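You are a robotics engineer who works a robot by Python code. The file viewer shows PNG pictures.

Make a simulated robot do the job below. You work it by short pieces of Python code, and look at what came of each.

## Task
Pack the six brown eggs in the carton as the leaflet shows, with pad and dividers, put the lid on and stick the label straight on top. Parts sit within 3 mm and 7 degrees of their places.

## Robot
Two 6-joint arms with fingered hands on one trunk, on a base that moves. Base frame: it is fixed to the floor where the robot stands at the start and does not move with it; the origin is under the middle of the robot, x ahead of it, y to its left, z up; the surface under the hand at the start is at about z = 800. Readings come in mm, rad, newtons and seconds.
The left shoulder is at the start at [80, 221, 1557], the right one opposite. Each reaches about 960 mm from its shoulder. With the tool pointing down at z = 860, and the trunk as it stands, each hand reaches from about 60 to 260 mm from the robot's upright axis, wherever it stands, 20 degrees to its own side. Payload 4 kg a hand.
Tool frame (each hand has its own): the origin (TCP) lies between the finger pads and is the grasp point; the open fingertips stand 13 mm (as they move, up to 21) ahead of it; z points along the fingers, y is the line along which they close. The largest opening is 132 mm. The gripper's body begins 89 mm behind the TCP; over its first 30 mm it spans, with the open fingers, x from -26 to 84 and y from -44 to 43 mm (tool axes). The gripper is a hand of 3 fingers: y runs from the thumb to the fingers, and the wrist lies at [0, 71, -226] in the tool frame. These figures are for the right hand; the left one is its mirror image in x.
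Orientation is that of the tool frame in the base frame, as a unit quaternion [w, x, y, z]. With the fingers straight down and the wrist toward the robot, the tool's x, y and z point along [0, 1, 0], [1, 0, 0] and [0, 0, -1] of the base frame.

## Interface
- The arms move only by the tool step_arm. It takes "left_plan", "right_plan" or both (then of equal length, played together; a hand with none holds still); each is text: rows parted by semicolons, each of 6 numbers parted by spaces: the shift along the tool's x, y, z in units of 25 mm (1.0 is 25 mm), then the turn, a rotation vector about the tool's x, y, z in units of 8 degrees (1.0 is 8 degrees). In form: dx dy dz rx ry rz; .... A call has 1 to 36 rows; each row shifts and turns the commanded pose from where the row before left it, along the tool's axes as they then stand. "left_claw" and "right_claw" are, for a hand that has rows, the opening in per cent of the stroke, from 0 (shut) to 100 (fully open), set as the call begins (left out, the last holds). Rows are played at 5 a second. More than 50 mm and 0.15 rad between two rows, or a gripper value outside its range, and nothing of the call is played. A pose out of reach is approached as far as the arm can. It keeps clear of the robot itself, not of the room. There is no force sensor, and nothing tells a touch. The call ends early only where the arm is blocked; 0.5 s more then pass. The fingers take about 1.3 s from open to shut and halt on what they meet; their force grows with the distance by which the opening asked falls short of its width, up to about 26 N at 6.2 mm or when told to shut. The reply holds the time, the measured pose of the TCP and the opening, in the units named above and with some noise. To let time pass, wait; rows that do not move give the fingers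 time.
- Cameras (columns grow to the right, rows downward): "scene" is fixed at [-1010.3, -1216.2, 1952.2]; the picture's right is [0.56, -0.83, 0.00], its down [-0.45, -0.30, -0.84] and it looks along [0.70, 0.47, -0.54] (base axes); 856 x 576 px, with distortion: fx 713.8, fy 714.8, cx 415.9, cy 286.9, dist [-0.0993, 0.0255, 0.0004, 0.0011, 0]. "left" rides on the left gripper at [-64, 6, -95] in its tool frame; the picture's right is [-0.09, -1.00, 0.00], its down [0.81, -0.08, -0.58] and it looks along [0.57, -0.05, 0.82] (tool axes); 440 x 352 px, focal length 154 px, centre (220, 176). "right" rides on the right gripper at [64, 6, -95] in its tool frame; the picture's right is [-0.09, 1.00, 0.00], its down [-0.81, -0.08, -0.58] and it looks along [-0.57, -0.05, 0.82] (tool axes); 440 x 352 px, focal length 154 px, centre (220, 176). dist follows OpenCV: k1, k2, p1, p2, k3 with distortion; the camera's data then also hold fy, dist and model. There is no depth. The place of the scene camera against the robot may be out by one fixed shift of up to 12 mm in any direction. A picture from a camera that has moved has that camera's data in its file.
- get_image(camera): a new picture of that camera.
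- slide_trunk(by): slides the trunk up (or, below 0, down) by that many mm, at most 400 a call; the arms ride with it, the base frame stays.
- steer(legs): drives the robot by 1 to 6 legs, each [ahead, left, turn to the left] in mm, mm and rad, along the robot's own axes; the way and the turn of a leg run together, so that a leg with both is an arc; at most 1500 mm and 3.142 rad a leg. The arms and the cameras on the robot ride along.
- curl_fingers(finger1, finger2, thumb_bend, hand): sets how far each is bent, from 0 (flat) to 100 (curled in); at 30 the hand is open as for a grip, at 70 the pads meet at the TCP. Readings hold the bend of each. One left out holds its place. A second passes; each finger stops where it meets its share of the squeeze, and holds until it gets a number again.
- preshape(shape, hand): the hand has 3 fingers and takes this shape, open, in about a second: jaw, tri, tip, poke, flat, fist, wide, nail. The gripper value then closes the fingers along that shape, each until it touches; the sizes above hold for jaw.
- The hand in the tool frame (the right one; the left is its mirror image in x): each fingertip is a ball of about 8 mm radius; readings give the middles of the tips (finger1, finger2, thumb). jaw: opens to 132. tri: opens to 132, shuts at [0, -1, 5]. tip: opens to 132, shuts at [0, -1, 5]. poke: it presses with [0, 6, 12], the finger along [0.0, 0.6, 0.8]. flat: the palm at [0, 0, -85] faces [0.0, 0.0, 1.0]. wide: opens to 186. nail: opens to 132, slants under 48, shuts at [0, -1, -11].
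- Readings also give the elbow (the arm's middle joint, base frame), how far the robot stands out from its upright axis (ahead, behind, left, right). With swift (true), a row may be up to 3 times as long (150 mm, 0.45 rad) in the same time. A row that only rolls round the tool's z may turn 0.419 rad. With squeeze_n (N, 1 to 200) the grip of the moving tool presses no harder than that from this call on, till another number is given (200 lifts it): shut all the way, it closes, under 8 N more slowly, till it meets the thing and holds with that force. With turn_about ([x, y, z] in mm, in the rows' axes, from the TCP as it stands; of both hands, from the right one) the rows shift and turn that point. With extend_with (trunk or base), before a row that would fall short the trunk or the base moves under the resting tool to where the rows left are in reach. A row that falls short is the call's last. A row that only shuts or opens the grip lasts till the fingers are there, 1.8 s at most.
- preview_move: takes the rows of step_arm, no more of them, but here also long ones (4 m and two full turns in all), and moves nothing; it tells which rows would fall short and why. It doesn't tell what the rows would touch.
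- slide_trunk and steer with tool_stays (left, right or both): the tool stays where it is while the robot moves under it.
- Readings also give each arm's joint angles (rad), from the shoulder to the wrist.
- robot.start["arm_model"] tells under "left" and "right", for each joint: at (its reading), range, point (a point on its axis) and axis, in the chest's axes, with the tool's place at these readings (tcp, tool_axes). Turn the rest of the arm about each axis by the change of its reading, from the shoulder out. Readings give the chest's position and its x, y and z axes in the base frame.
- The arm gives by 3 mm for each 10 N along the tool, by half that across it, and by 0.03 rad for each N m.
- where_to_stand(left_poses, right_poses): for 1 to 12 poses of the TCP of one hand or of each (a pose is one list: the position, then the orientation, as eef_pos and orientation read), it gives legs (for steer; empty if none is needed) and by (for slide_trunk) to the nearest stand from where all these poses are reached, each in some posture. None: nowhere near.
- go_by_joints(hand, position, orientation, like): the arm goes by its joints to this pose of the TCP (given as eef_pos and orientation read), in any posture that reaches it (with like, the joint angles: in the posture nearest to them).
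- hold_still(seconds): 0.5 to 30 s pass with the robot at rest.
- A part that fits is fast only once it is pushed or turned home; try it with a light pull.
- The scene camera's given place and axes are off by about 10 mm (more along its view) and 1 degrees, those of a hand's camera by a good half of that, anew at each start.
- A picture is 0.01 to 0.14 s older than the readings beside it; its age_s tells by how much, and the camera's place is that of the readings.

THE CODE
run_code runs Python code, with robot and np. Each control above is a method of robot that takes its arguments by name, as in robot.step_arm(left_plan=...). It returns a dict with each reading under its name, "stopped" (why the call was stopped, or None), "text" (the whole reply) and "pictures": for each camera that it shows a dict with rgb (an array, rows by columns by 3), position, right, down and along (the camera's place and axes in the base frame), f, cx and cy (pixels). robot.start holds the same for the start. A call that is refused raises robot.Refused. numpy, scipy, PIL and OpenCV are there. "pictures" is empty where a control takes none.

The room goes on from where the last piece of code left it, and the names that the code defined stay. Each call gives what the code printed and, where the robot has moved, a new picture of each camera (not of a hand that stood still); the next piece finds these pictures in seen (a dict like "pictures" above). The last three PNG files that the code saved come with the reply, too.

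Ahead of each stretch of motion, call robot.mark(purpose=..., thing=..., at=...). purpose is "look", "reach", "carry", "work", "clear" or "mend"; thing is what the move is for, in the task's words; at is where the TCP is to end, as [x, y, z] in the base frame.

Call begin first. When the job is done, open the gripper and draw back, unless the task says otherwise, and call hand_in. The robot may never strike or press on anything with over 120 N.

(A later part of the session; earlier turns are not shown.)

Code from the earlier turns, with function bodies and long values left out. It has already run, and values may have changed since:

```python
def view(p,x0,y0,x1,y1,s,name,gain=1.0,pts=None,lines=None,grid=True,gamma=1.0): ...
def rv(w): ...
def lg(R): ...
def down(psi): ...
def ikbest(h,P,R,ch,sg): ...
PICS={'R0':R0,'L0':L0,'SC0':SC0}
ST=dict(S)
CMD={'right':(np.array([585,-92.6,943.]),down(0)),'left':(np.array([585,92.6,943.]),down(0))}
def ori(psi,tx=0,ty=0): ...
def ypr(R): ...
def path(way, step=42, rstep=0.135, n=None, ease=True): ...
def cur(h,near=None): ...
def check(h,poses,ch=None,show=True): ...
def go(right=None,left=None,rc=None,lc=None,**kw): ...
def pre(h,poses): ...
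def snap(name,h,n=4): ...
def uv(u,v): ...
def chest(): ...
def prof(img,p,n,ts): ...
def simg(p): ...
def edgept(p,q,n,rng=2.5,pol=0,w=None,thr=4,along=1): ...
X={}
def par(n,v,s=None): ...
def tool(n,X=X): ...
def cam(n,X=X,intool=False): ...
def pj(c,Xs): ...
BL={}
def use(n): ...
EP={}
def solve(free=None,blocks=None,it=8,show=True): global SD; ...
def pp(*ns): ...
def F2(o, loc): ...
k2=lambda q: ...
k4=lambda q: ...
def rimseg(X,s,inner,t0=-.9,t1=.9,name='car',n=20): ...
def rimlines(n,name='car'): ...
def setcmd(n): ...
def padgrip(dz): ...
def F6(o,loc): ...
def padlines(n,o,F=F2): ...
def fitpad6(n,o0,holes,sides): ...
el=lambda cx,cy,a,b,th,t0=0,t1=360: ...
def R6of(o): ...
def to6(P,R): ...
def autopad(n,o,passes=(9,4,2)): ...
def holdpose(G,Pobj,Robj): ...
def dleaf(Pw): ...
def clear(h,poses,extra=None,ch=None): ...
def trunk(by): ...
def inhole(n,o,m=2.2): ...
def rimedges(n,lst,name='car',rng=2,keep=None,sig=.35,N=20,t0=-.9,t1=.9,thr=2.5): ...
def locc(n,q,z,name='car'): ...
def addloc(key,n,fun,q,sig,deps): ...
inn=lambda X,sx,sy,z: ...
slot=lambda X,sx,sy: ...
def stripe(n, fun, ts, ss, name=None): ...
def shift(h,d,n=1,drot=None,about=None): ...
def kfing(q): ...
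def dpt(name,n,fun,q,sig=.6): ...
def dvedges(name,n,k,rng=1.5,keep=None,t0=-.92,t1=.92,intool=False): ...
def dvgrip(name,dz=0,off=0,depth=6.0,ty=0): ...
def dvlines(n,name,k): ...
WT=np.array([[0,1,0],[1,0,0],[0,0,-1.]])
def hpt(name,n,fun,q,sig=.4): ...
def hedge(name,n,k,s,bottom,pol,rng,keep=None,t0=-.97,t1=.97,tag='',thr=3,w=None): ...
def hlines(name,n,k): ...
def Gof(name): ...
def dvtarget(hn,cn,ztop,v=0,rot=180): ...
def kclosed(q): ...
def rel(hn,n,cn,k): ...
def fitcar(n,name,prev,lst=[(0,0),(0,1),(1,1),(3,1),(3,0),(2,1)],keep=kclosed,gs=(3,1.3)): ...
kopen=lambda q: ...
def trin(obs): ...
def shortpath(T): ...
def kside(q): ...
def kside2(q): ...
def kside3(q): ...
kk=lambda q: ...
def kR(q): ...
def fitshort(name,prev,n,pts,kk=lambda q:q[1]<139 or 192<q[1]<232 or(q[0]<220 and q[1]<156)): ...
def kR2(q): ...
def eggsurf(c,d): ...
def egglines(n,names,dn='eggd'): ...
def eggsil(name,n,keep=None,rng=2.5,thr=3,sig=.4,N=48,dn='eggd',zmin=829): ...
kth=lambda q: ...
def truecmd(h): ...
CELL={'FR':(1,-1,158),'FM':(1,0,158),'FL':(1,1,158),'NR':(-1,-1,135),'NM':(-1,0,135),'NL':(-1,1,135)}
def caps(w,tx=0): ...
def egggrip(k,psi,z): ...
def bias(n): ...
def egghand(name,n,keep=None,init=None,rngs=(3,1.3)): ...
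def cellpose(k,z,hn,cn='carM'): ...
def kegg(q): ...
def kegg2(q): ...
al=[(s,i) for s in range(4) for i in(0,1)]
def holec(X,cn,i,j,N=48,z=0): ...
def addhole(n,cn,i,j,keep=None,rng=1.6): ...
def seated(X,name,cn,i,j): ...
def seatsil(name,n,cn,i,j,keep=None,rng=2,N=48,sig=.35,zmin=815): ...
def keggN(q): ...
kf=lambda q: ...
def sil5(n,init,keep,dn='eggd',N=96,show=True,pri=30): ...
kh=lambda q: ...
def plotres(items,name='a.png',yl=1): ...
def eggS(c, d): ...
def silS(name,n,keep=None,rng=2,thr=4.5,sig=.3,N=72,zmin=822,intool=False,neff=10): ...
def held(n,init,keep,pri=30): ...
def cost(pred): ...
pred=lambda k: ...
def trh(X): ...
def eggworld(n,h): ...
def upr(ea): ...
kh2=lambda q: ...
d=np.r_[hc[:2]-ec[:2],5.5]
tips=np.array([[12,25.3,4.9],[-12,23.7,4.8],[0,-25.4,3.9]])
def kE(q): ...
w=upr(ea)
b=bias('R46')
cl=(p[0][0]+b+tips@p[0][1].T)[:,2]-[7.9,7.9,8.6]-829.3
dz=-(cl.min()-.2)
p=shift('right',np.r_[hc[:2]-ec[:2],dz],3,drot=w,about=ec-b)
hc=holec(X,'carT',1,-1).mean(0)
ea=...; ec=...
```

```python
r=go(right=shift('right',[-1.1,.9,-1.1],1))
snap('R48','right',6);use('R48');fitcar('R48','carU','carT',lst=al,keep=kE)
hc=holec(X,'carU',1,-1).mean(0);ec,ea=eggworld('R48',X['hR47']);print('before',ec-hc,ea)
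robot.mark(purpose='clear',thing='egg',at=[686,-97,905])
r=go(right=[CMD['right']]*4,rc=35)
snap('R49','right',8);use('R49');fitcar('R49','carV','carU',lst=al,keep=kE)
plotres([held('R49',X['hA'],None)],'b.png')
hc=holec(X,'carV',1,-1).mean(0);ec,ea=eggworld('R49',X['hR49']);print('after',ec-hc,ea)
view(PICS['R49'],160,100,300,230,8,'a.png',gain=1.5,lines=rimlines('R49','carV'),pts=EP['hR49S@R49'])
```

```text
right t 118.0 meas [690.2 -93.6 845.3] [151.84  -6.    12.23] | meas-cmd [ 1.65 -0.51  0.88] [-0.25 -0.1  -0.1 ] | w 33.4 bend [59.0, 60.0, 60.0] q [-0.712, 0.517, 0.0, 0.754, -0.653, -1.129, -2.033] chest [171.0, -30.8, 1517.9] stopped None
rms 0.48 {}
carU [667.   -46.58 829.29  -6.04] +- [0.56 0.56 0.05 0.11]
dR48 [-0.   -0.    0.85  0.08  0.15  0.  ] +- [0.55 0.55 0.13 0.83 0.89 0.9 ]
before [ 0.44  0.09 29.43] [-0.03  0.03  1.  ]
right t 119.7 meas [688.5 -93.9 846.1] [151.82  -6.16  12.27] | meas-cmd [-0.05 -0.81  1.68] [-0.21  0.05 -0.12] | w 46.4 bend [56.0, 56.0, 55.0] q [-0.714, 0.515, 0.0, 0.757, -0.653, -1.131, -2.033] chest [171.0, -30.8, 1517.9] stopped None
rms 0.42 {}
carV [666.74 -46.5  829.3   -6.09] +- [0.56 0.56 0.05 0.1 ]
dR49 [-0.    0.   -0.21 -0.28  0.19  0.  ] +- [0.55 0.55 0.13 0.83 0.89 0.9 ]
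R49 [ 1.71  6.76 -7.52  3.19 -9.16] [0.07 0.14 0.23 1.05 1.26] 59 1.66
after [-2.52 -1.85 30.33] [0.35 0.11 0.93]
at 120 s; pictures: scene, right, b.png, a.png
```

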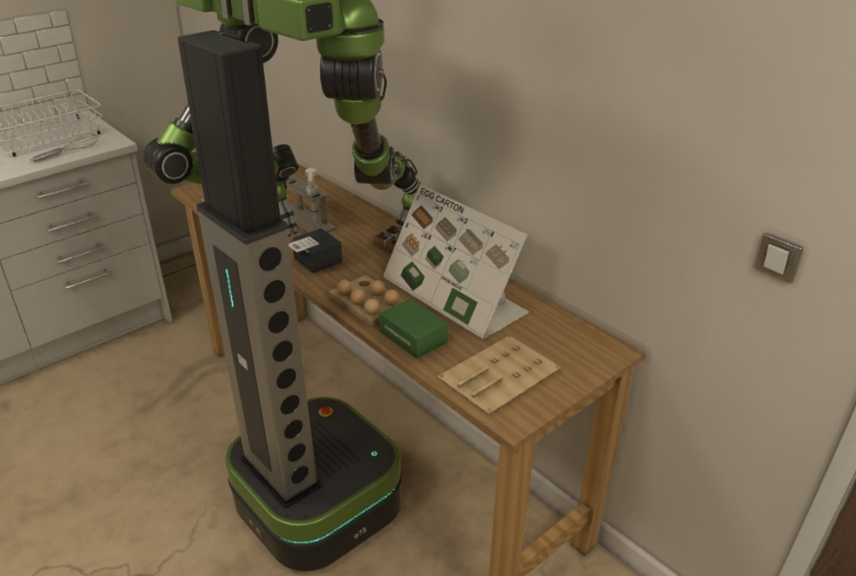

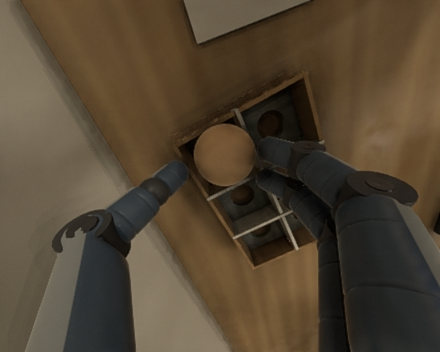

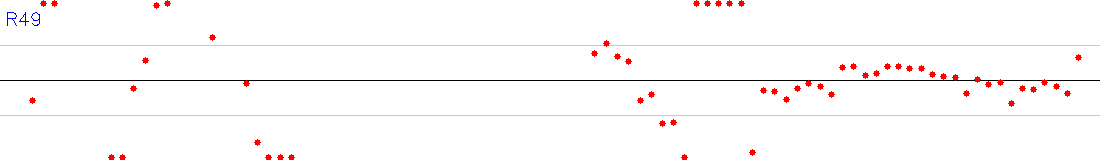

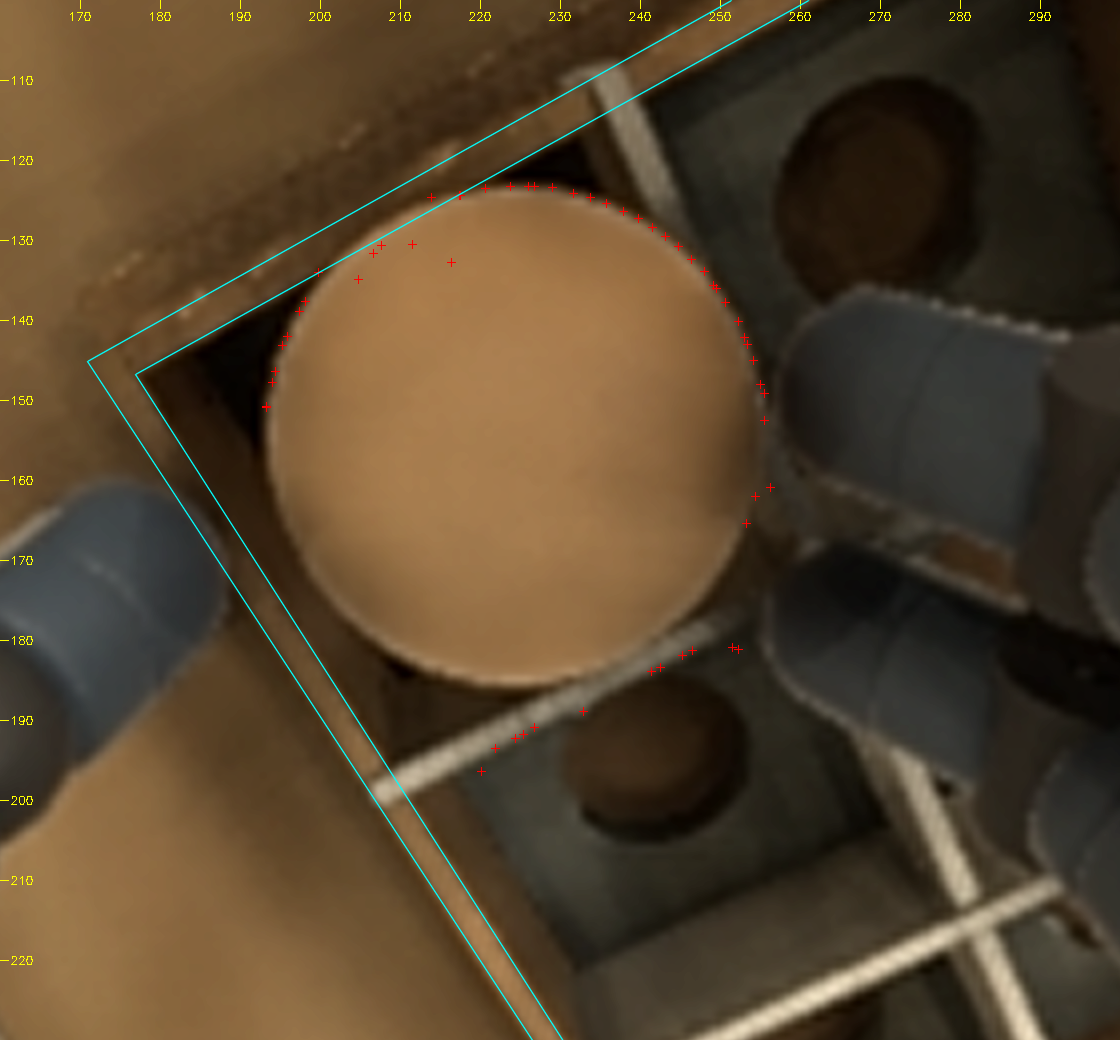

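```python
k49=lambda q:not((q[0]>230 and q[1]>170) or (q[0]>250 and q[1]>150) or (198<q[0]<222 and q[1]<140) or (q[0]>240 and 126<q[1]<137))
plotres([held('R49',[1.7,8.5,-10.5,-15,8],k49)],'b.png')
hc=holec(X,'carV',1,-1).mean(0);ec,ea=eggworld('R49',X['hR49']);print('after',ec,ec-hc,ea,np.degrees(np.arccos(ea[2])))
P,R=tool('R49');print(rv([0,0,-np.radians(X['carV'][3])])@(ec-F2(X['carV'],[24.25,-48.5,0])[0]))
view(PICS['R49'],160,100,300,230,8,'a.png',gain=1.5,lines=rimlines('R49','carV'),pts=EP['hR49S@R49'])
```

```text
R49 [  1.87   6.82 -11.77 -16.59  16.83] [0.05 0.1  0.16 2.8  2.04] 51 0.09
after [681.66 -99.87 835.17] [-3.51 -2.41 26.23] [-0.2   0.01  0.98] 11.496479250739362
[-3.75 -2.98  5.87]
at 120 s; pictures: b.png, a.png
```

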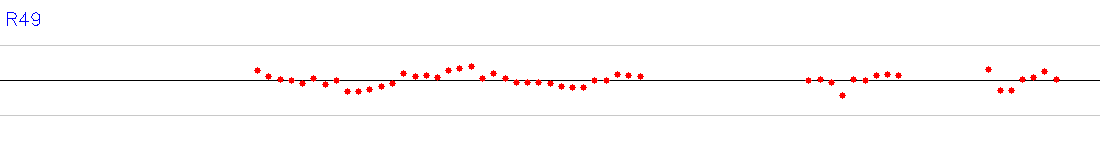

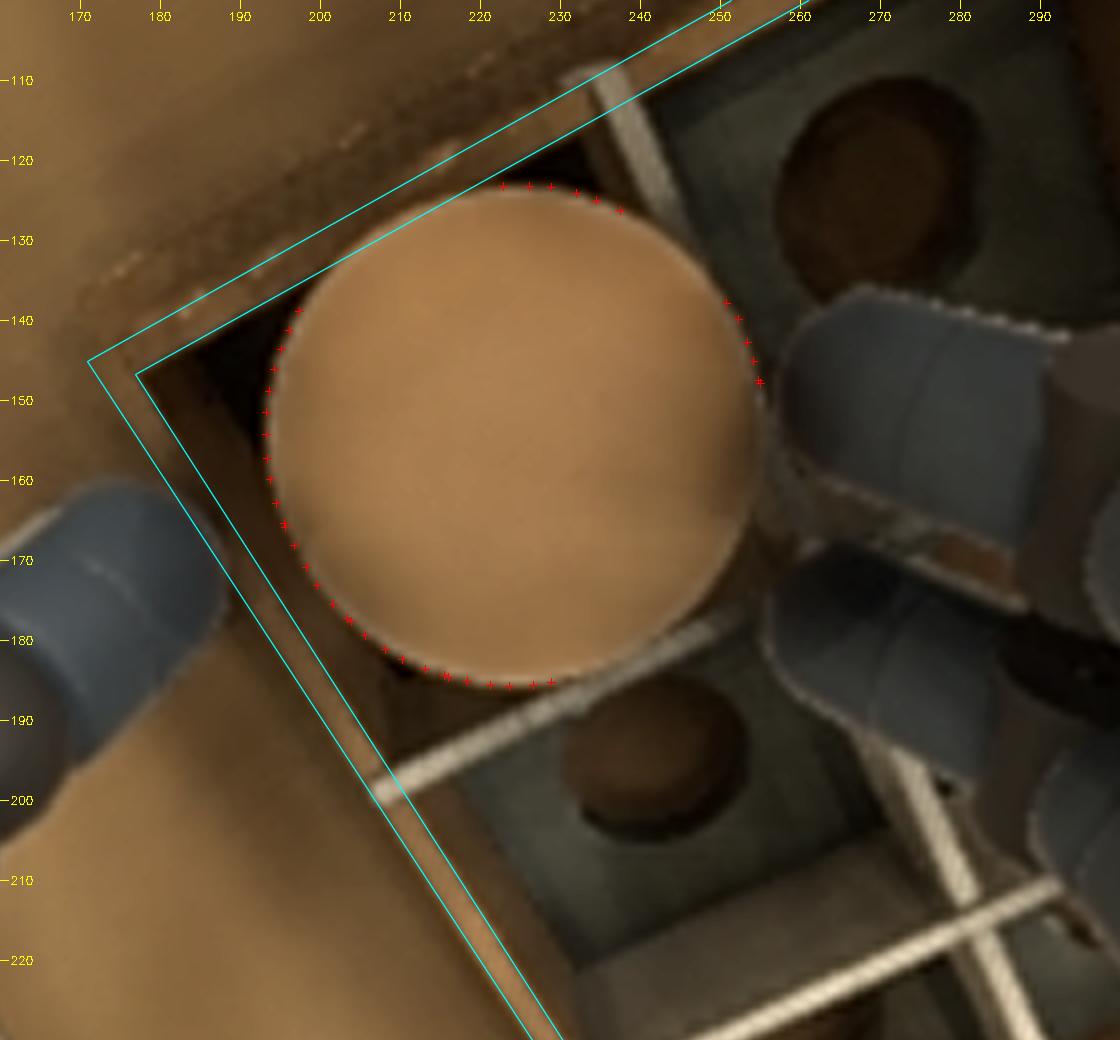

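```python
robot.mark(purpose='mend',thing='egg',at=[682,-100,846])
ec,ea=eggworld('R49',X['hR49']);b=bias('R49');print(b)
Rg=rv([0,np.radians(-3),0])@ori(152,0,0)
Pg=ec-Rg@np.array([0,0.3,11.3])-np.array([.3,-.2,.4])
P0,R0=CMD['right'];wv=lg(Rg@R0.T);p=[]
for f in(.33,.7,1,1):
    Rr=rv(wv*f)@R0;loc=(1-f)*(R0.T@(ec-P0))+f*(Rg.T@(ec-Pg));p.append((ec-Rr@loc,Rr))
to=np.array([[12,31.3,5.4],[-12,31.3,5.4],[0,-32.3,4]])
for q,Rr in p: print(((q+to@Rr.T)[:,2]-[7.9,7.9,8.6]-829.3),np.linalg.norm(q+to@Rr.T-ec,axis=1)-[29,29,29.7])
clear('right',p)
r=go(right=p[:3])
snap('R50','right',8);use('R50')
r=go(right=[CMD['right']],rc=0,squeeze_n=4)
snap('R51','right',8);use('R51');print(ST['right_fingertips'])
view(PICS['R50'],160,100,300,230,8,'a.png',gain=1.5);view(PICS['R51'],160,100,300,230,8,'b.png',gain=1.5)
```

```text
[ 0.02 -0.09  0.56]
[6.32 3.15 1.77] [2.47 5.88 4.9 ]
[4.03 2.93 4.17] [3.82 5.34 3.91]
[1.74 2.33 5.67] [5.03 5.05 3.26]
[1.74 2.33 5.67] [5.03 5.05 3.26]
leaflet gap [40, 36, 30, 30] wall gap 8.0
right t 120.9 meas [ 681.8 -100.5  847.7] [151.88   2.67  -1.34] | meas-cmd [ 0.76 -0.69  1.63] [-0.07  0.01 -0.09] | w 46.4 bend [56.0, 56.0, 56.0] q [-0.702, 0.253, 0.0, 1.148, -0.686, -1.009, -1.936] chest [170.6, -30.9, 1517.9] stopped None
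right t 122.1 meas [ 681.5 -100.7  847.5] [151.82   2.51  -1.3 ] | meas-cmd [ 0.46 -0.89  1.43] [-0.03  0.17 -0.15] | w 32.5 bend [60.0, 60.0, 60.0] q [-0.702, 0.253, 0.0, 1.148, -0.686, -1.009, -1.937] chest [170.6, -31.1, 1517.9] stopped None
[[12.3, 23.2, 5.4], [-11.6, 24.4, 6.1], [-0.8, -25.6, 3.3]]
at 122 s; pictures: scene, right, a.png, b.png
```

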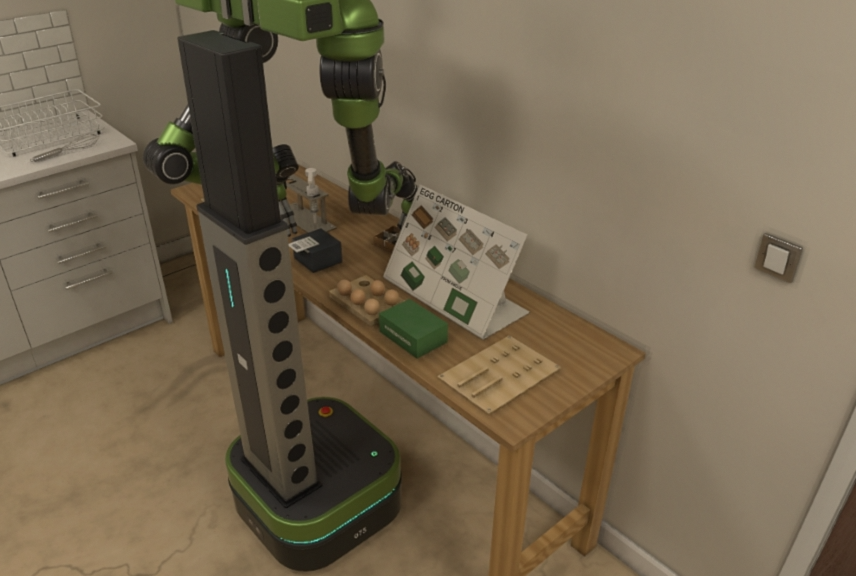

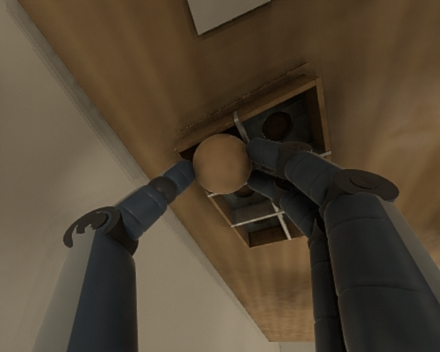

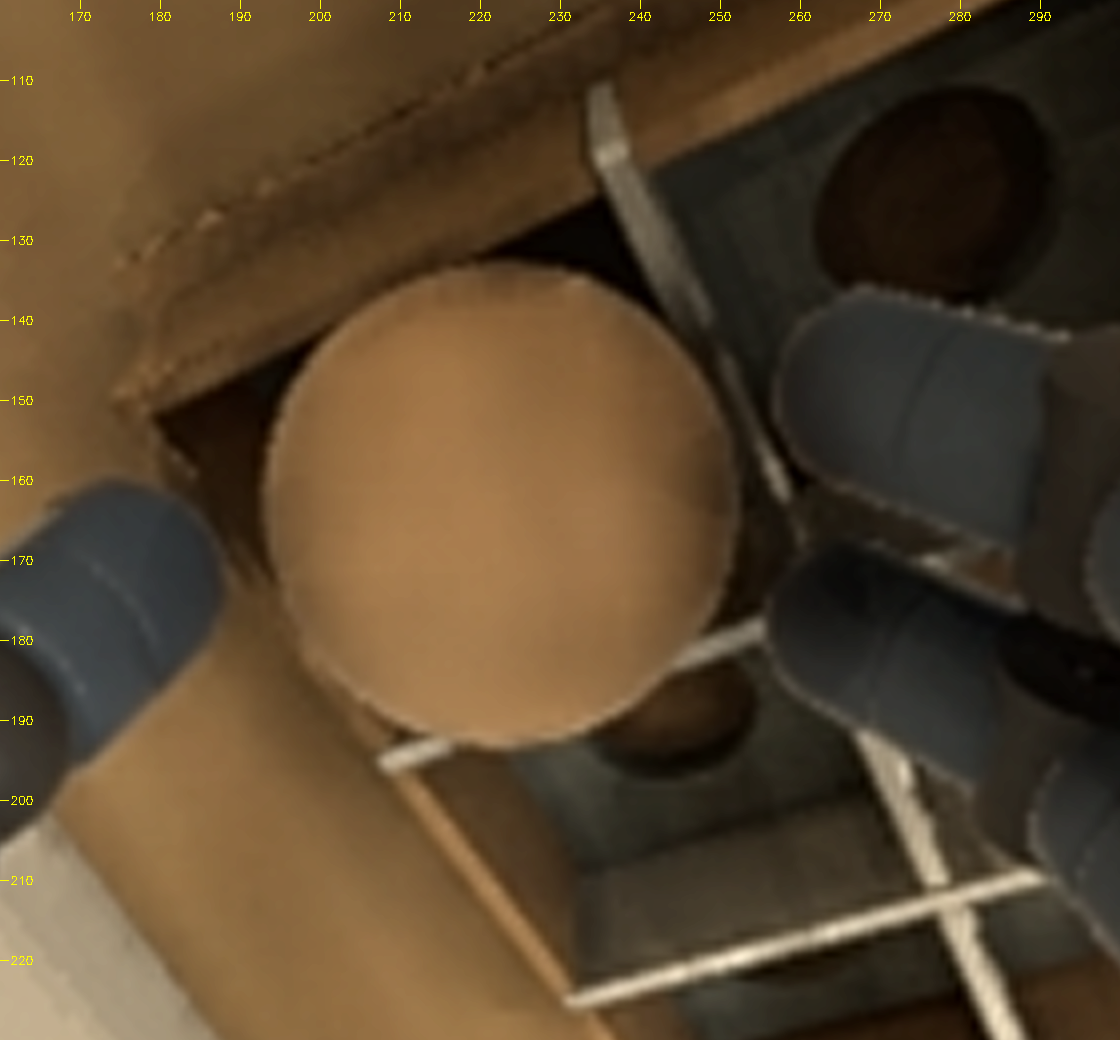

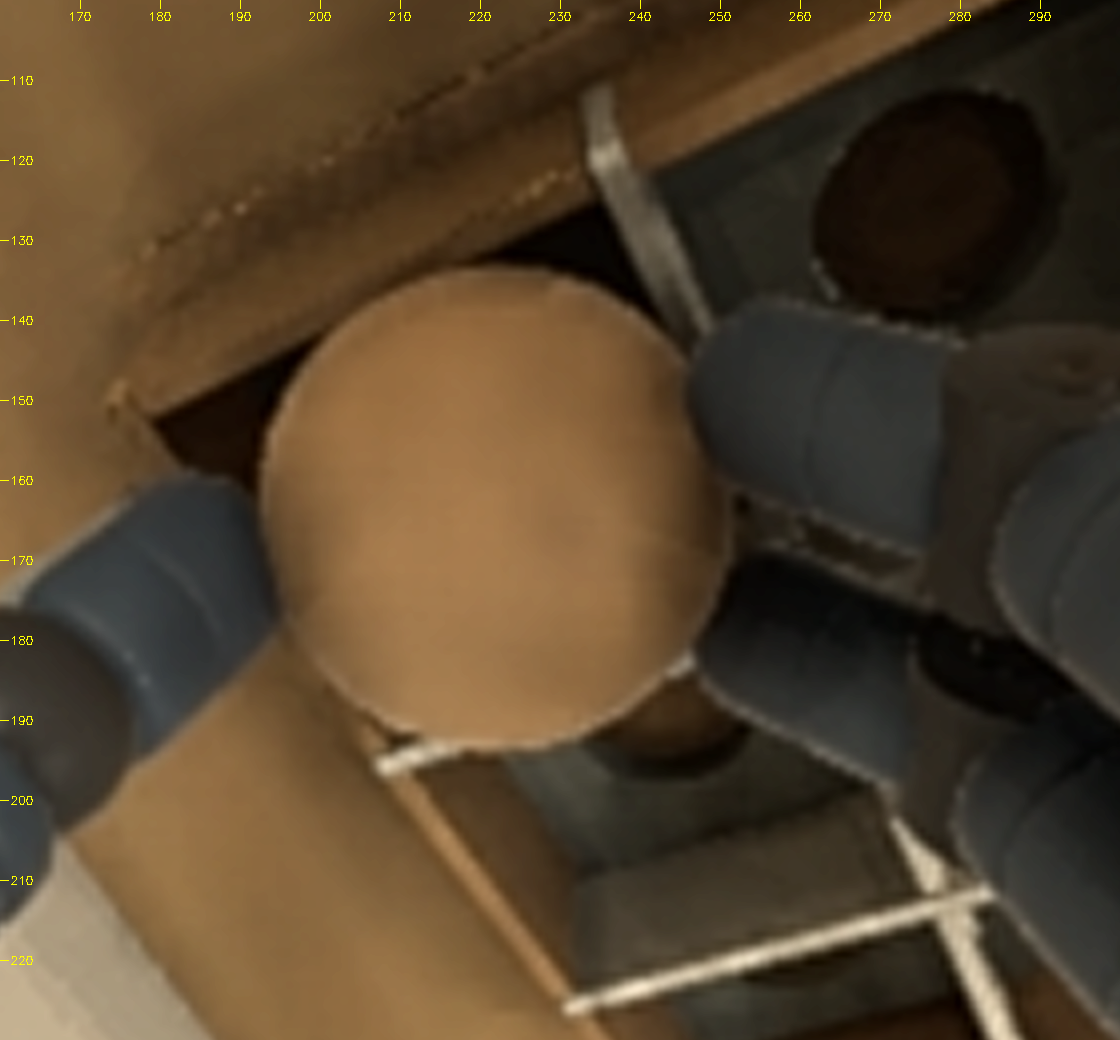

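```python
def silD(name,n,rng=1.5,N=120,intool=False,sig=.3,neff=50,ratio=.55,keep=None):
    # outline points of an egg, only where what lies behind it is evenly dark
    us=use(n);p=PICS[n];f=(lambda X:eggS(X[name],X['eggD'])@WT.T) if intool else (lambda X:eggS(X[name],X['eggD']))
    q=pj(cam(n,X,intool),f(X));an=np.linspace(0,2*np.pi,N,endpoint=False);nn=np.c_[np.cos(an),np.sin(an)]
    I=(q@nn.T).argmax(0);E=[];J=[];img=simg(p)
    for k,i in enumerate(I):
        if keep and not keep(q[i]): continue
        e=edgept(p,q[i],nn[k],rng=rng,thr=4,along=0,w=[.7,.3,0],pol=-1)
        if e is None: continue
        v=prof(img,e,nn[k],np.array([-2.5,1.3,2.2,3.2]));r_=v[:,0]
        if r_[1:].max()>ratio*r_[0] or r_[0]<70 or v[2,2]>v[2,0]*.95: continue
        E.append(e);J.append(k)
    key=name+'S@'+n;E=np.array(E);Nn=nn[J];EP[key]=E;w=min(1,(neff/len(E))**.5)/sig
    BL[key]=((us[:2] if intool else us)+[name,'eggD'],lambda X:((pj(cam(n,X,intool),f(X))@Nn.T).max(0)-(E*Nn).sum(1))*w)
    return np.degrees(an[J]),w
kfin=lambda q: not((q[0]>243 and 139<q[1]<162) or (q[0]>245 and 167<q[1]<189) or (q[0]<199 and 157<q[1]<181))
def held2(n,init,keep=kfin,pri=30,gs=(3,1.5,1.2)):
    nm='h'+n;par(nm,init,[10,10,10,pri,pri])
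    for g in gs:
        a=silD(nm,n,keep=keep,rng=g,intool=True);solve([nm],show=False)
    res=BL[nm+'S@'+n][1](X)/a[1];ec,ea=eggworld(n,X[nm]);print(n,X[nm],SD[nm],len(res),res.std().round(2),'world',ec,'lean',np.degrees(ea[:2]));return (n,a[0],res)
it=[held2('R42',X['hR42']),held2('R43',X['hR43'],None),held2('R46',X['hR46']),held2('R47',X['hR47']),held2('R48',X['hR47']),held2('R49',X['hR49'],None),held2('R50',[0,0,-12,-5,6],None),held2('R51',[0,0,-12,-5,6])]
plotres(it)
fitcar('R51','carW','carV',lst=al,keep=keggN)
```

```text
R42 [ 0.27 -1.42 -7.04 -7.71  4.21] [0.1  0.38 0.5  2.54 2.12] 46 0.1 world [685.62 -96.96 837.42] lean [-7.3 -4.8]
R43 [ 2.5   2.23 -9.35 -9.94  9.94] [0.05 0.12 0.21 1.81 2.04] 66 0.4 world [681.94 -99.16 835.28] lean [-13.4   -4.03]
R46 [  1.01   3.42  -8.52 -11.49   9.05] [0.07 0.14 0.24 1.79 2.54] 60 0.11 world [685.56 -97.35 839.63] lean [-5.71  4.44]
R47 [  0.96   3.47  -8.4  -11.89   7.6 ] [0.06 0.13 0.23 1.75 2.74] 62 0.35 world [686.14 -98.1  838.35] lean [-1.12  0.94]
R48 [  0.9    3.38  -8.55 -10.93   6.17] [0.06 0.14 0.25 2.17 2.72] 62 0.17 world [685.95 -97.51 838.36] lean [0.46 1.13]
R49 [  1.75   6.74 -11.93 -24.3   15.48] [0.05 0.1  0.19 3.79 2.71] 79 0.15 world [681.78 -99.92 835.01] lean [-13.66  -6.46]
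R50 [  0.15   0.4  -11.91  -9.59   3.31] [0.09 0.22 0.36 3.33 2.64] 49 0.25 world [ 682.06 -100.23  835.34] lean [-10.35  -6.8 ]
R51 [ -0.16   0.58 -10.84 -15.49  -2.15] [0.09 0.18 0.29 2.98 5.09] 38 0.27 world [ 681.87 -100.67  836.23] lean [ -8.12 -14.43]
rms 0.47 {}
carW [666.97 -46.97 829.3   -6.08] +- [0.56 0.56 0.05 0.11]
dR51 [-0.    0.   -0.58 -0.48  0.07 -0.  ] +- [0.55 0.55 0.16 0.84 0.89 0.9 ]
at 122 s; pictures: a.png
```

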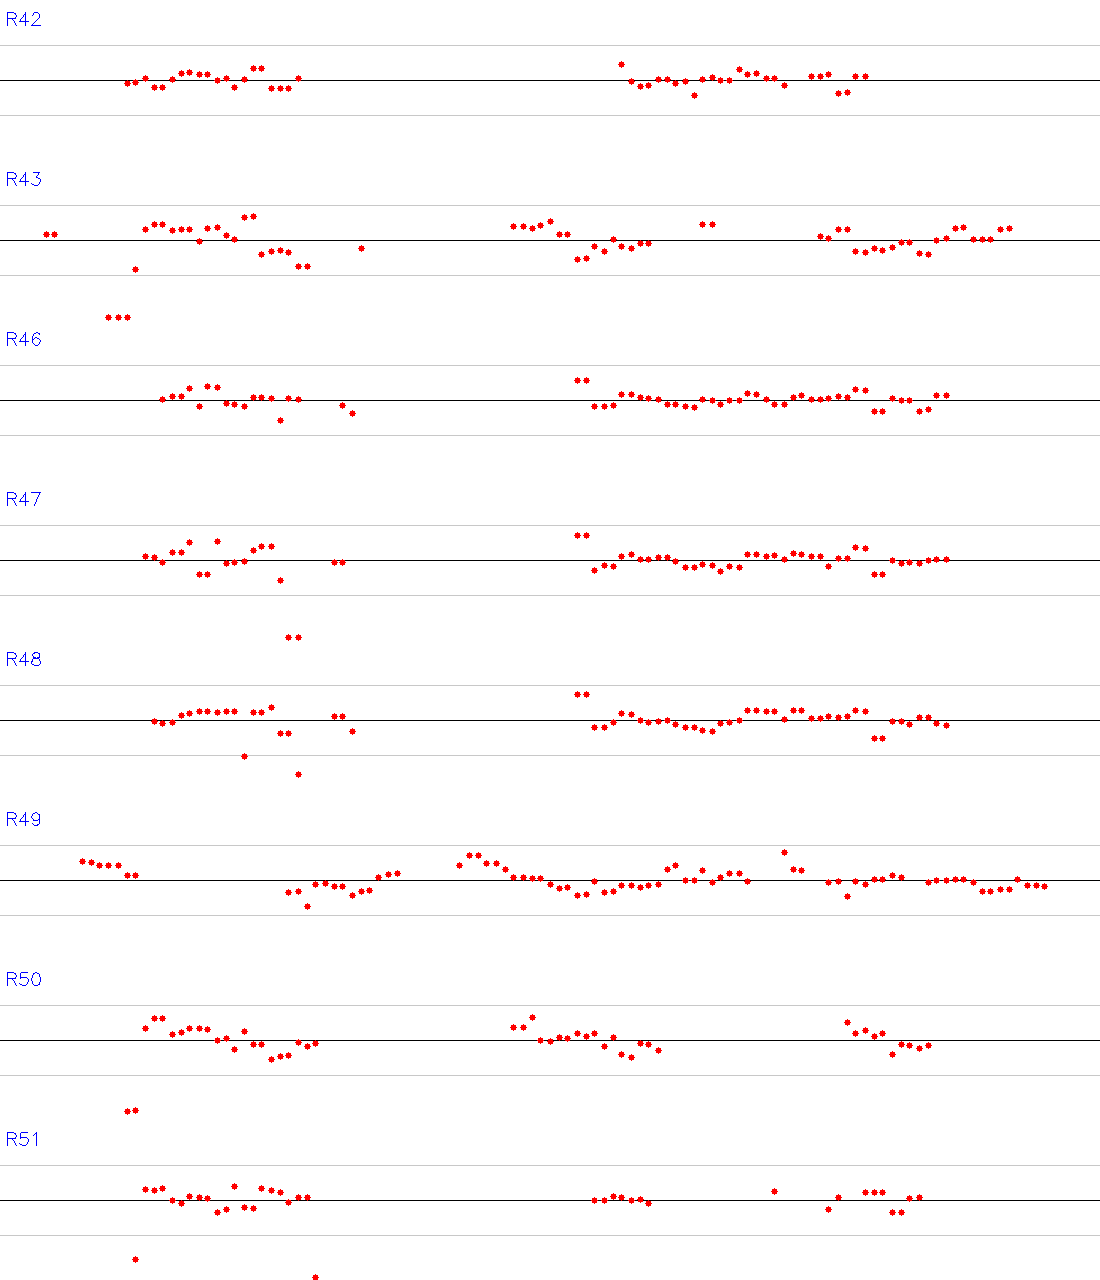

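```python
def leanv(l): 
    l=np.radians(l);return np.r_[l,np.sqrt(1-l@l)]
def rotto(a,b_):
    w=np.cross(a,b_);return w/np.linalg.norm(w)*np.degrees(np.arcsin(np.linalg.norm(w)))
P,R=tool('R51');b=bias('R51');ec=P+R@WT@[-.1,.45,-11.5];ea=leanv([-10.8,-5.5]);print(ec,b)
tgt=F2(X['carW'],[24.25-2.0,-48.5-1.8,0])[0];tgt[2]=835.5
w=rotto(ea,leanv([-2.5,-2]));print(w,tgt-ec)
p=shift('right',tgt-ec,4,drot=w,about=ec-b)
pe=p[-1];p=shift('right',tgt-ec,3,drot=w,about=ec-b)
p=[(p[0][0]+[0,0,2.5],p[0][1]),(p[1][0]+[0,0,3],p[1][1]),(p[2][0]+[0,0,2.5],p[2][1]),(pe[0]+[0,0,-.4],pe[1])]
for q,Rr in p: print((q+b+tips@Rr.T)[:,2]-[7.9,7.9,8.6]-829.3)
clear('right',p)
r=go(right=p)
snap('R52','right',8);use('R52');fitcar('R52','carX','carW',lst=al,keep=keggN)
plotres([held2('R52',[0,.4,-11.5,-9,4])],'b.png')
def cellrel(n,cn,i,j):
    ec,ea=eggworld(n,X['h'+n]);Q=rv([0,0,-np.radians(X[cn][3])]);print('egg in cell',Q@(ec-F2(X[cn],[i*24.25,j*48.5,0])[0])+[0,0,829.3],'lean',np.degrees(Q@ea)[:2],'bias',bias(n))
cellrel('R52','carX',1,-1)
view(PICS['R52'],160,100,300,230,8,'a.png',gain=1.5,lines=rimlines('R52','carX'),pts=EP['hR52S@R52'])
```

```text
[ 681.91 -100.54  834.98] [ 0.42 -0.27  0.4 ]
[-3.55  8.37  0.14] [1.85 1.19 0.52]
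[6.92 6.64 7.67]
[8.9  7.58 7.47]
[9.86 7.51 6.24]
[6.96 4.61 3.34]
leaflet gap [36, 35, 35, 35] wall gap 10.0
right t 123.3 meas [685.6 -97.7 848.4] [152.08  -3.06   5.52] | meas-cmd [1.04 0.2  2.32] [ 0.1  -0.09 -0.01] | w 32.8 bend [61.0, 60.0, 60.0] q [-0.698, 0.377, 0.0, 0.988, -0.635, -1.096, -2.028] chest [171.0, -30.9, 1517.9] stopped None
rms 0.33 {}
carX [666.54 -46.61 829.3   -6.15] +- [0.56 0.56 0.05 0.11]
dR52 [-0.    0.   -0.61 -0.38  0.06 -0.  ] +- [0.55 0.55 0.15 0.84 0.89 0.9 ]
R52 [  0.28   0.57 -11.1  -11.88  -4.25] [0.1  0.18 0.26 2.32 3.03] 50 0.47 world [683.95 -98.87 836.16] lean [ 3.38 -8.93]
egg in cell [ -1.34  -1.59 836.16] lean [ 4.31 -8.52] bias [0.9  0.08 1.04]
at 123 s; pictures: scene, right, b.png, a.png
```

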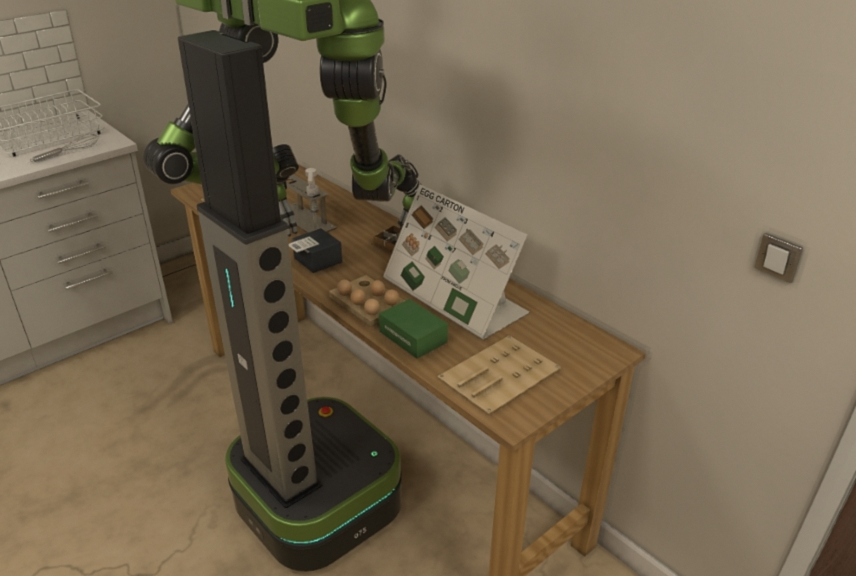

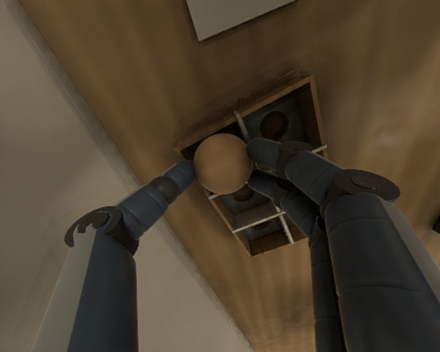

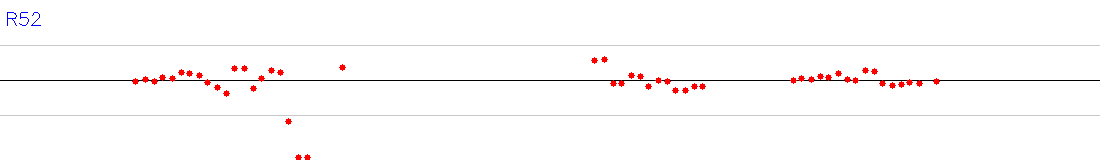

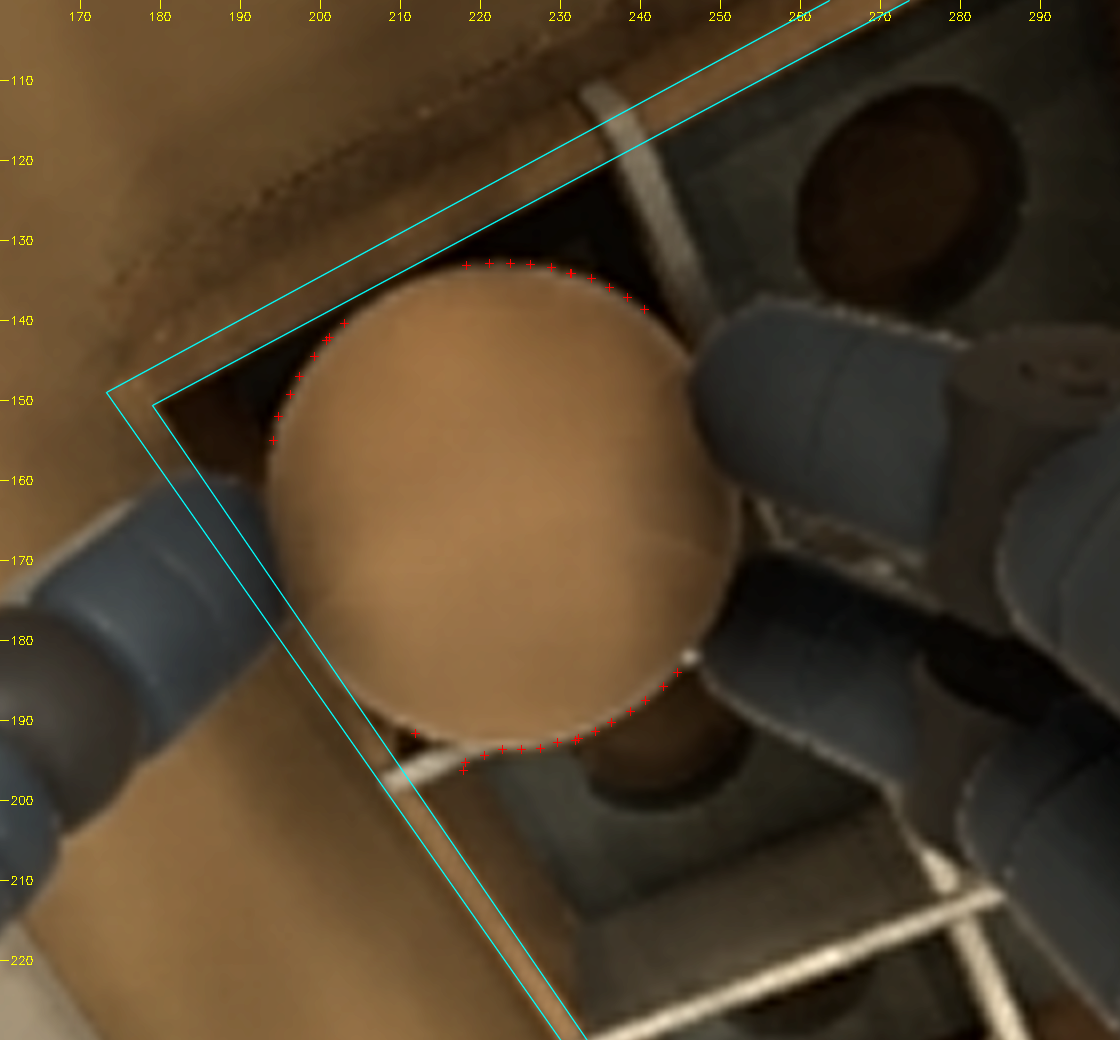

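```python
robot.mark(purpose='clear',thing='egg',at=[686,-97,905])
r=go(right=[CMD['right']]*3,rc=35)
snap('R53','right',8);use('R53');fitcar('R53','carY','carX',lst=al,keep=keggN)
plotres([held2('R53',[1.5,2.2,-11.8,-9,4],None,gs=(4,2,1.2))],'b.png')
cellrel('R53','carY',1,-1)
view(PICS['R53'],160,100,300,230,8,'a.png',gain=1.5,lines=rimlines('R53','carY'),pts=EP['hR53S@R53'])
```

```text
right t 124.8 meas [685.4 -97.7 848.4] [152.08  -2.96   5.58] | meas-cmd [0.84 0.2  2.32] [ 0.   -0.15 -0.  ] | w 45.2 bend [56.0, 56.0, 56.0] q [-0.698, 0.377, 0.0, 0.99, -0.635, -1.096, -2.028] chest [170.8, -30.9, 1517.9] stopped None
rms 0.39 {}
carY [666.67 -46.93 829.3   -6.24] +- [0.56 0.56 0.05 0.11]
dR53 [-0.    0.   -0.54 -0.45  0.09 -0.  ] +- [0.55 0.55 0.15 0.84 0.89 0.9 ]
R53 [ -0.08   2.28 -11.94 -13.89  10.81] [0.05 0.1  0.2  2.3  2.6 ] 69 0.37 world [ 683.26 -100.74  835.52] lean [-10.78  -3.69]
egg in cell [ -1.91  -3.18 835.52] lean [-10.32  -4.84] bias [ 0.76 -0.04  1.1 ]
at 125 s; pictures: scene, right, b.png, a.png
```

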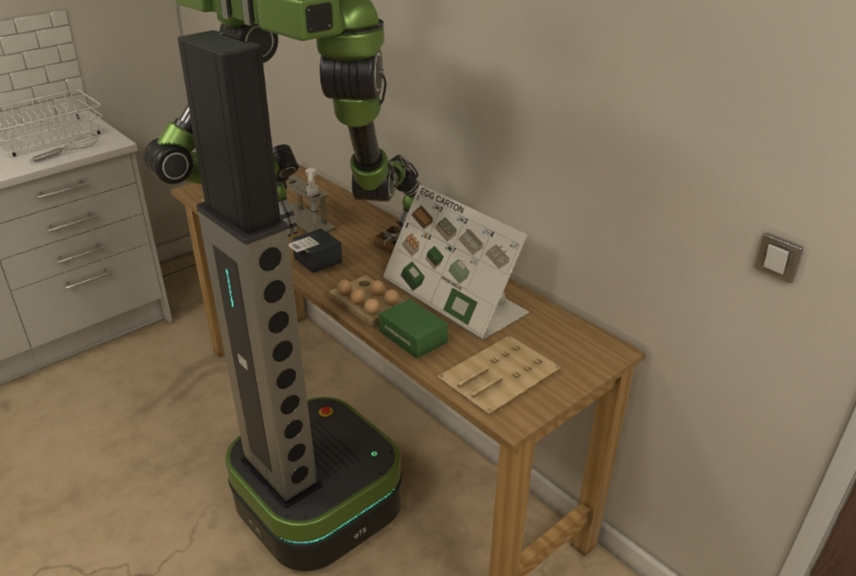

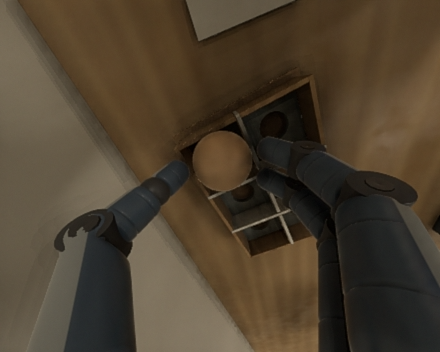

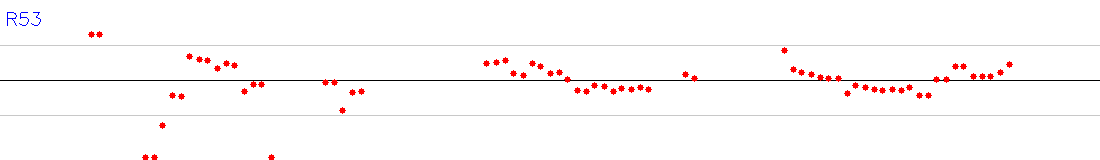

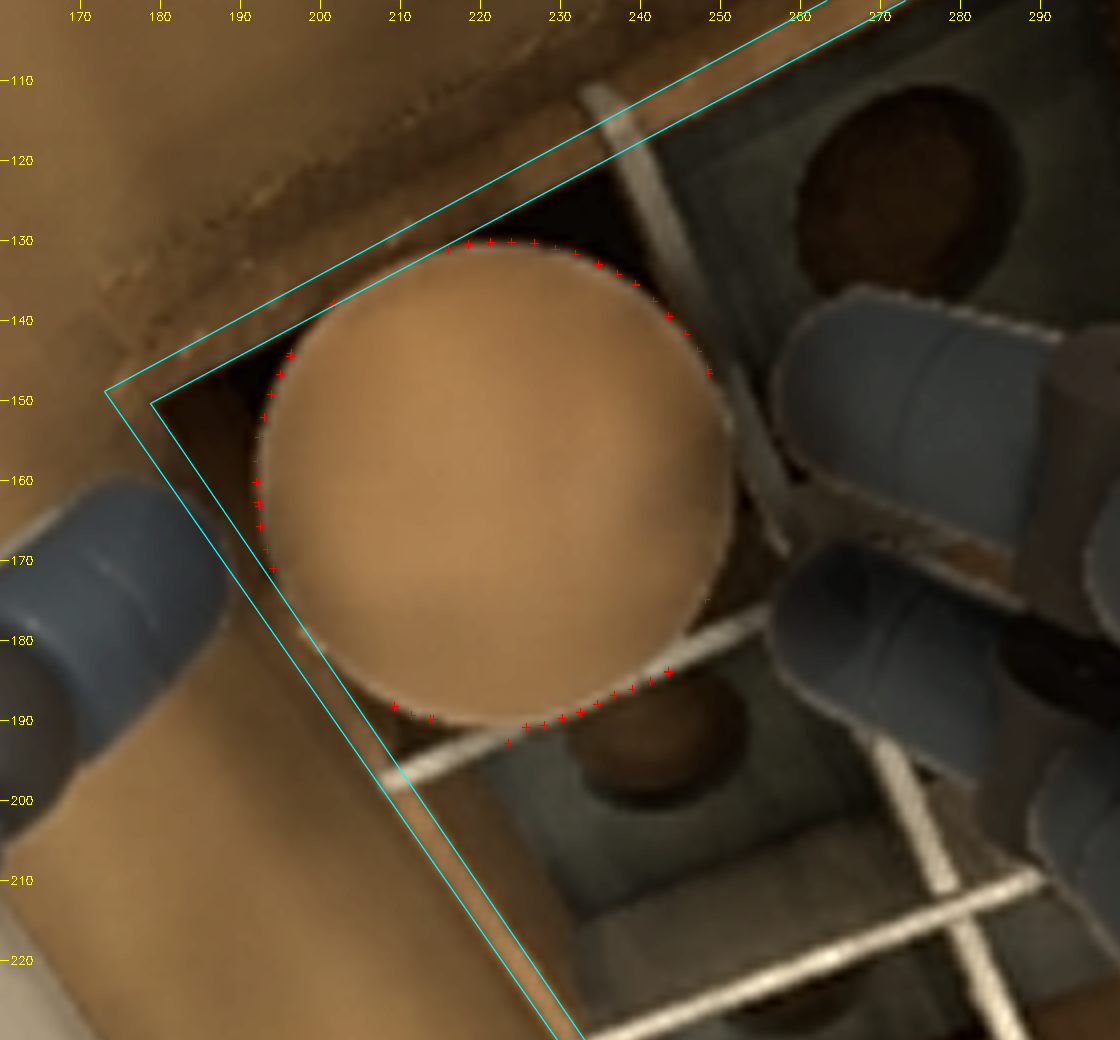

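```python
LEAN=[-6.2,-3.2];GH=11.0
def tiltR(psi,lean): return rv(np.radians(rotto(np.array([0,0,1.]),leanv(np.array(lean)+1e-6))))@down(psi)
def wp(P,R,near): 
    a=ypr(R);a[0]+=360*round((near-a[0])/360);return list(P)+list(a)
def pickpose(k,psi,up=0):
    R=tiltR(psi,LEAN);P=X[k+'w'][:3]-R@np.array([0,0.2,GH+up]);return P,R
def eggclear(P,R,w,eggs):
    C=caps(w);pts=P+C[:,:3]@R.T
    return min([(np.linalg.norm(pts-e,axis=1)-C[:,3]-21.6).min() for e in eggs]+[99])
left=['eN0','eF1','eN1','eF2','eN2'];ch=chest()
for i,k in enumerate(left):
    o=[]
    for psi in(105,115,125,135,145,155):
        P,R=pickpose(k,psi);q,m=ikbest('right',P,R,ch,1);P2=P+[0,0,70];q2,m2=ikbest('right',P2,R,ch,1)
        o.append(f"{psi}: {eggclear(P,R,50,[X[j+'w'][:3] for j in left[i+1:]]):.0f}mm {m:.2f},{m2:.2f}")
    print(k,' | '.join(o))
OFF=np.array([-1.7,-1.5])
order=['FR','FM','FL','NR','NM','NL']
def cellegg(k,cn,off=(-2.3,-2.8)): 
    i,j,_=CELL[k];return F2(X[cn],[i*24.25+off[0],j*48.5+off[1],6.2])[0]
for i,k in enumerate(order):
    if i==0: continue
    o=[]
    for th in(105,115,125,130,135,140,145,158):
        R=down(th+X['carY'][3]);P=cellegg(k,'carY',OFF)+[0,0,GH];q,m=ikbest('right',P,R,ch,1)
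        o.append(f"{th}: {eggclear(P,R,44,[cellegg(j,'carY') for j in order[:i]]):.1f}mm {m:.2f}")
    print(k,' | '.join(o))
```

```text
eN0 105: 9mm 0.07,-0.10 | 115: 15mm 0.13,-0.03 | 125: 21mm 0.21,0.05 | 135: 27mm 0.29,0.14 | 145: 32mm 0.27,0.24 | 155: 37mm 0.25,0.25
eF1 105: 9mm 0.31,0.16 | 115: 13mm 0.40,0.25 | 125: 7mm 0.50,0.36 | 135: 2mm 0.60,0.42 | 145: -0mm 0.57,0.41 | 155: 0mm 0.54,0.40
eN1 105: 8mm 0.14,-0.02 | 115: 14mm 0.20,0.04 | 125: 20mm 0.27,0.12 | 135: 26mm 0.29,0.20 | 145: 32mm 0.25,0.25 | 155: 37mm 0.22,0.22
eF2 105: 18mm 0.49,0.35 | 115: 13mm 0.52,0.38 | 125: 7mm 0.49,0.37 | 135: 2mm 0.46,0.36 | 145: -0mm 0.43,0.36 | 155: 1mm 0.41,0.34
eN2 105: 99mm 0.25,0.10 | 115: 99mm 0.30,0.16 | 125: 99mm 0.34,0.22 | 135: 99mm 0.27,0.27 | 145: 99mm 0.19,0.19 | 155: 99mm 0.12,0.12
FM 105: -7.2mm -0.24 | 115: -3.3mm 0.08 | 125: 1.3mm 0.22 | 130: 3.8mm 0.27 | 135: 6.4mm 0.32 | 140: 8.9mm 0.37 | 145: 11.5mm 0.41 | 158: 18.2mm 0.50
FL 105: -7.2mm -9.00 | 115: -3.3mm -9.00 | 125: 1.3mm -9.00 | 130: 3.8mm -0.24 | 135: 6.4mm -0.01 | 140: 8.9mm 0.09 | 145: 11.5mm 0.16 | 158: 18.2mm 0.30
NR 105: 17.4mm 0.39 | 115: 14.1mm 0.47 | 125: 8.9mm 0.57 | 130: 6.3mm 0.62 | 135: 3.7mm 0.67 | 140: 1.2mm 0.72 | 145: -1.3mm 0.76 | 158: -7.0mm 0.81
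NM 105: -7.2mm 0.34 | 115: -3.3mm 0.42 | 125: 1.3mm 0.49 | 130: 3.8mm 0.53 | 135: 3.7mm 0.56 | 140: 1.2mm 0.59 | 145: -1.3mm 0.62 | 158: -7.0mm 0.69
NL 105: -7.2mm -0.00 | 115: -3.3mm 0.15 | 125: 1.3mm 0.27 | 130: 3.8mm 0.32 | 135: 3.7mm 0.36 | 140: 1.2mm 0.41 | 145: -1.3mm 0.45 | 158: -7.0mm 0.53
at 125 s; pictures: none, as the robot has not moved
```

```python
PSI={'eN0':145,'eF1':120,'eN1':140,'eF2':122,'eN2':128}
CELL.update({'FM':(1,0,158),'FL':(1,1,160),'NR':(-1,-1,125),'NM':(-1,0,132.5),'NL':(-1,1,132.5)})
def topick(k,via):
    c=cur('right',140);psi=PSI[k]
    W=[c,[c[0],c[1],c[2]+22]+c[3:],[c[0]-3,c[1]+3,c[2]+45,c[3],c[4]*.3,c[5]*.3]]+via+[wp(*pickpose(k,psi,58),140),wp(*pickpose(k,psi,28),140),wp(*pickpose(k,psi,0),140)]
    return path(W,step=44)
p=topick('eN0',[uv(600,125)+[905,150,0,0],uv(470,85)+[912,147,0,0]])
print(len(p),np.round([q[0] for q in p]).tolist());clear('right',p);check('right',p);pre('right',p)
```

```text
14 [[685.0, -98.0, 866.0], [676.0, -87.0, 895.0], [651.0, -55.0, 901.0], [620.0, -30.0, 904.0], [580.0, -29.0, 908.0], [539.0, -30.0, 910.0], [499.0, -33.0, 912.0], [458.0, -37.0, 912.0], [419.0, -49.0, 912.0], [381.0, -64.0, 911.0], [344.0, -81.0, 910.0], [311.0, -97.0, 904.0], [316.0, -95.0, 864.0], [317.0, -94.0, 849.0]]
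leaflet gap [41, 30, 20, 34, 46, 70, 60, 65, 80, 103, 131, 153, 130, 122] wall gap 10.0
right 14 0.86/5 0.82/5 0.76/5 0.68/5 0.61/5 0.54/5 0.48/5 0.42/5 0.38/5 0.35/5 0.30/5 0.25/1 0.26/1 0.27/1 [-1.6  -0.45  0.    1.85 -0.73 -1.63 -1.11]
every row is in reach
right fingertips at the last pose, as now bent (base frame): [[286.0, -86.0, 841.0], [300.0, -66.0, 843.0], [344.0, -112.0, 847.0]]
at 125 s; pictures: scene
```

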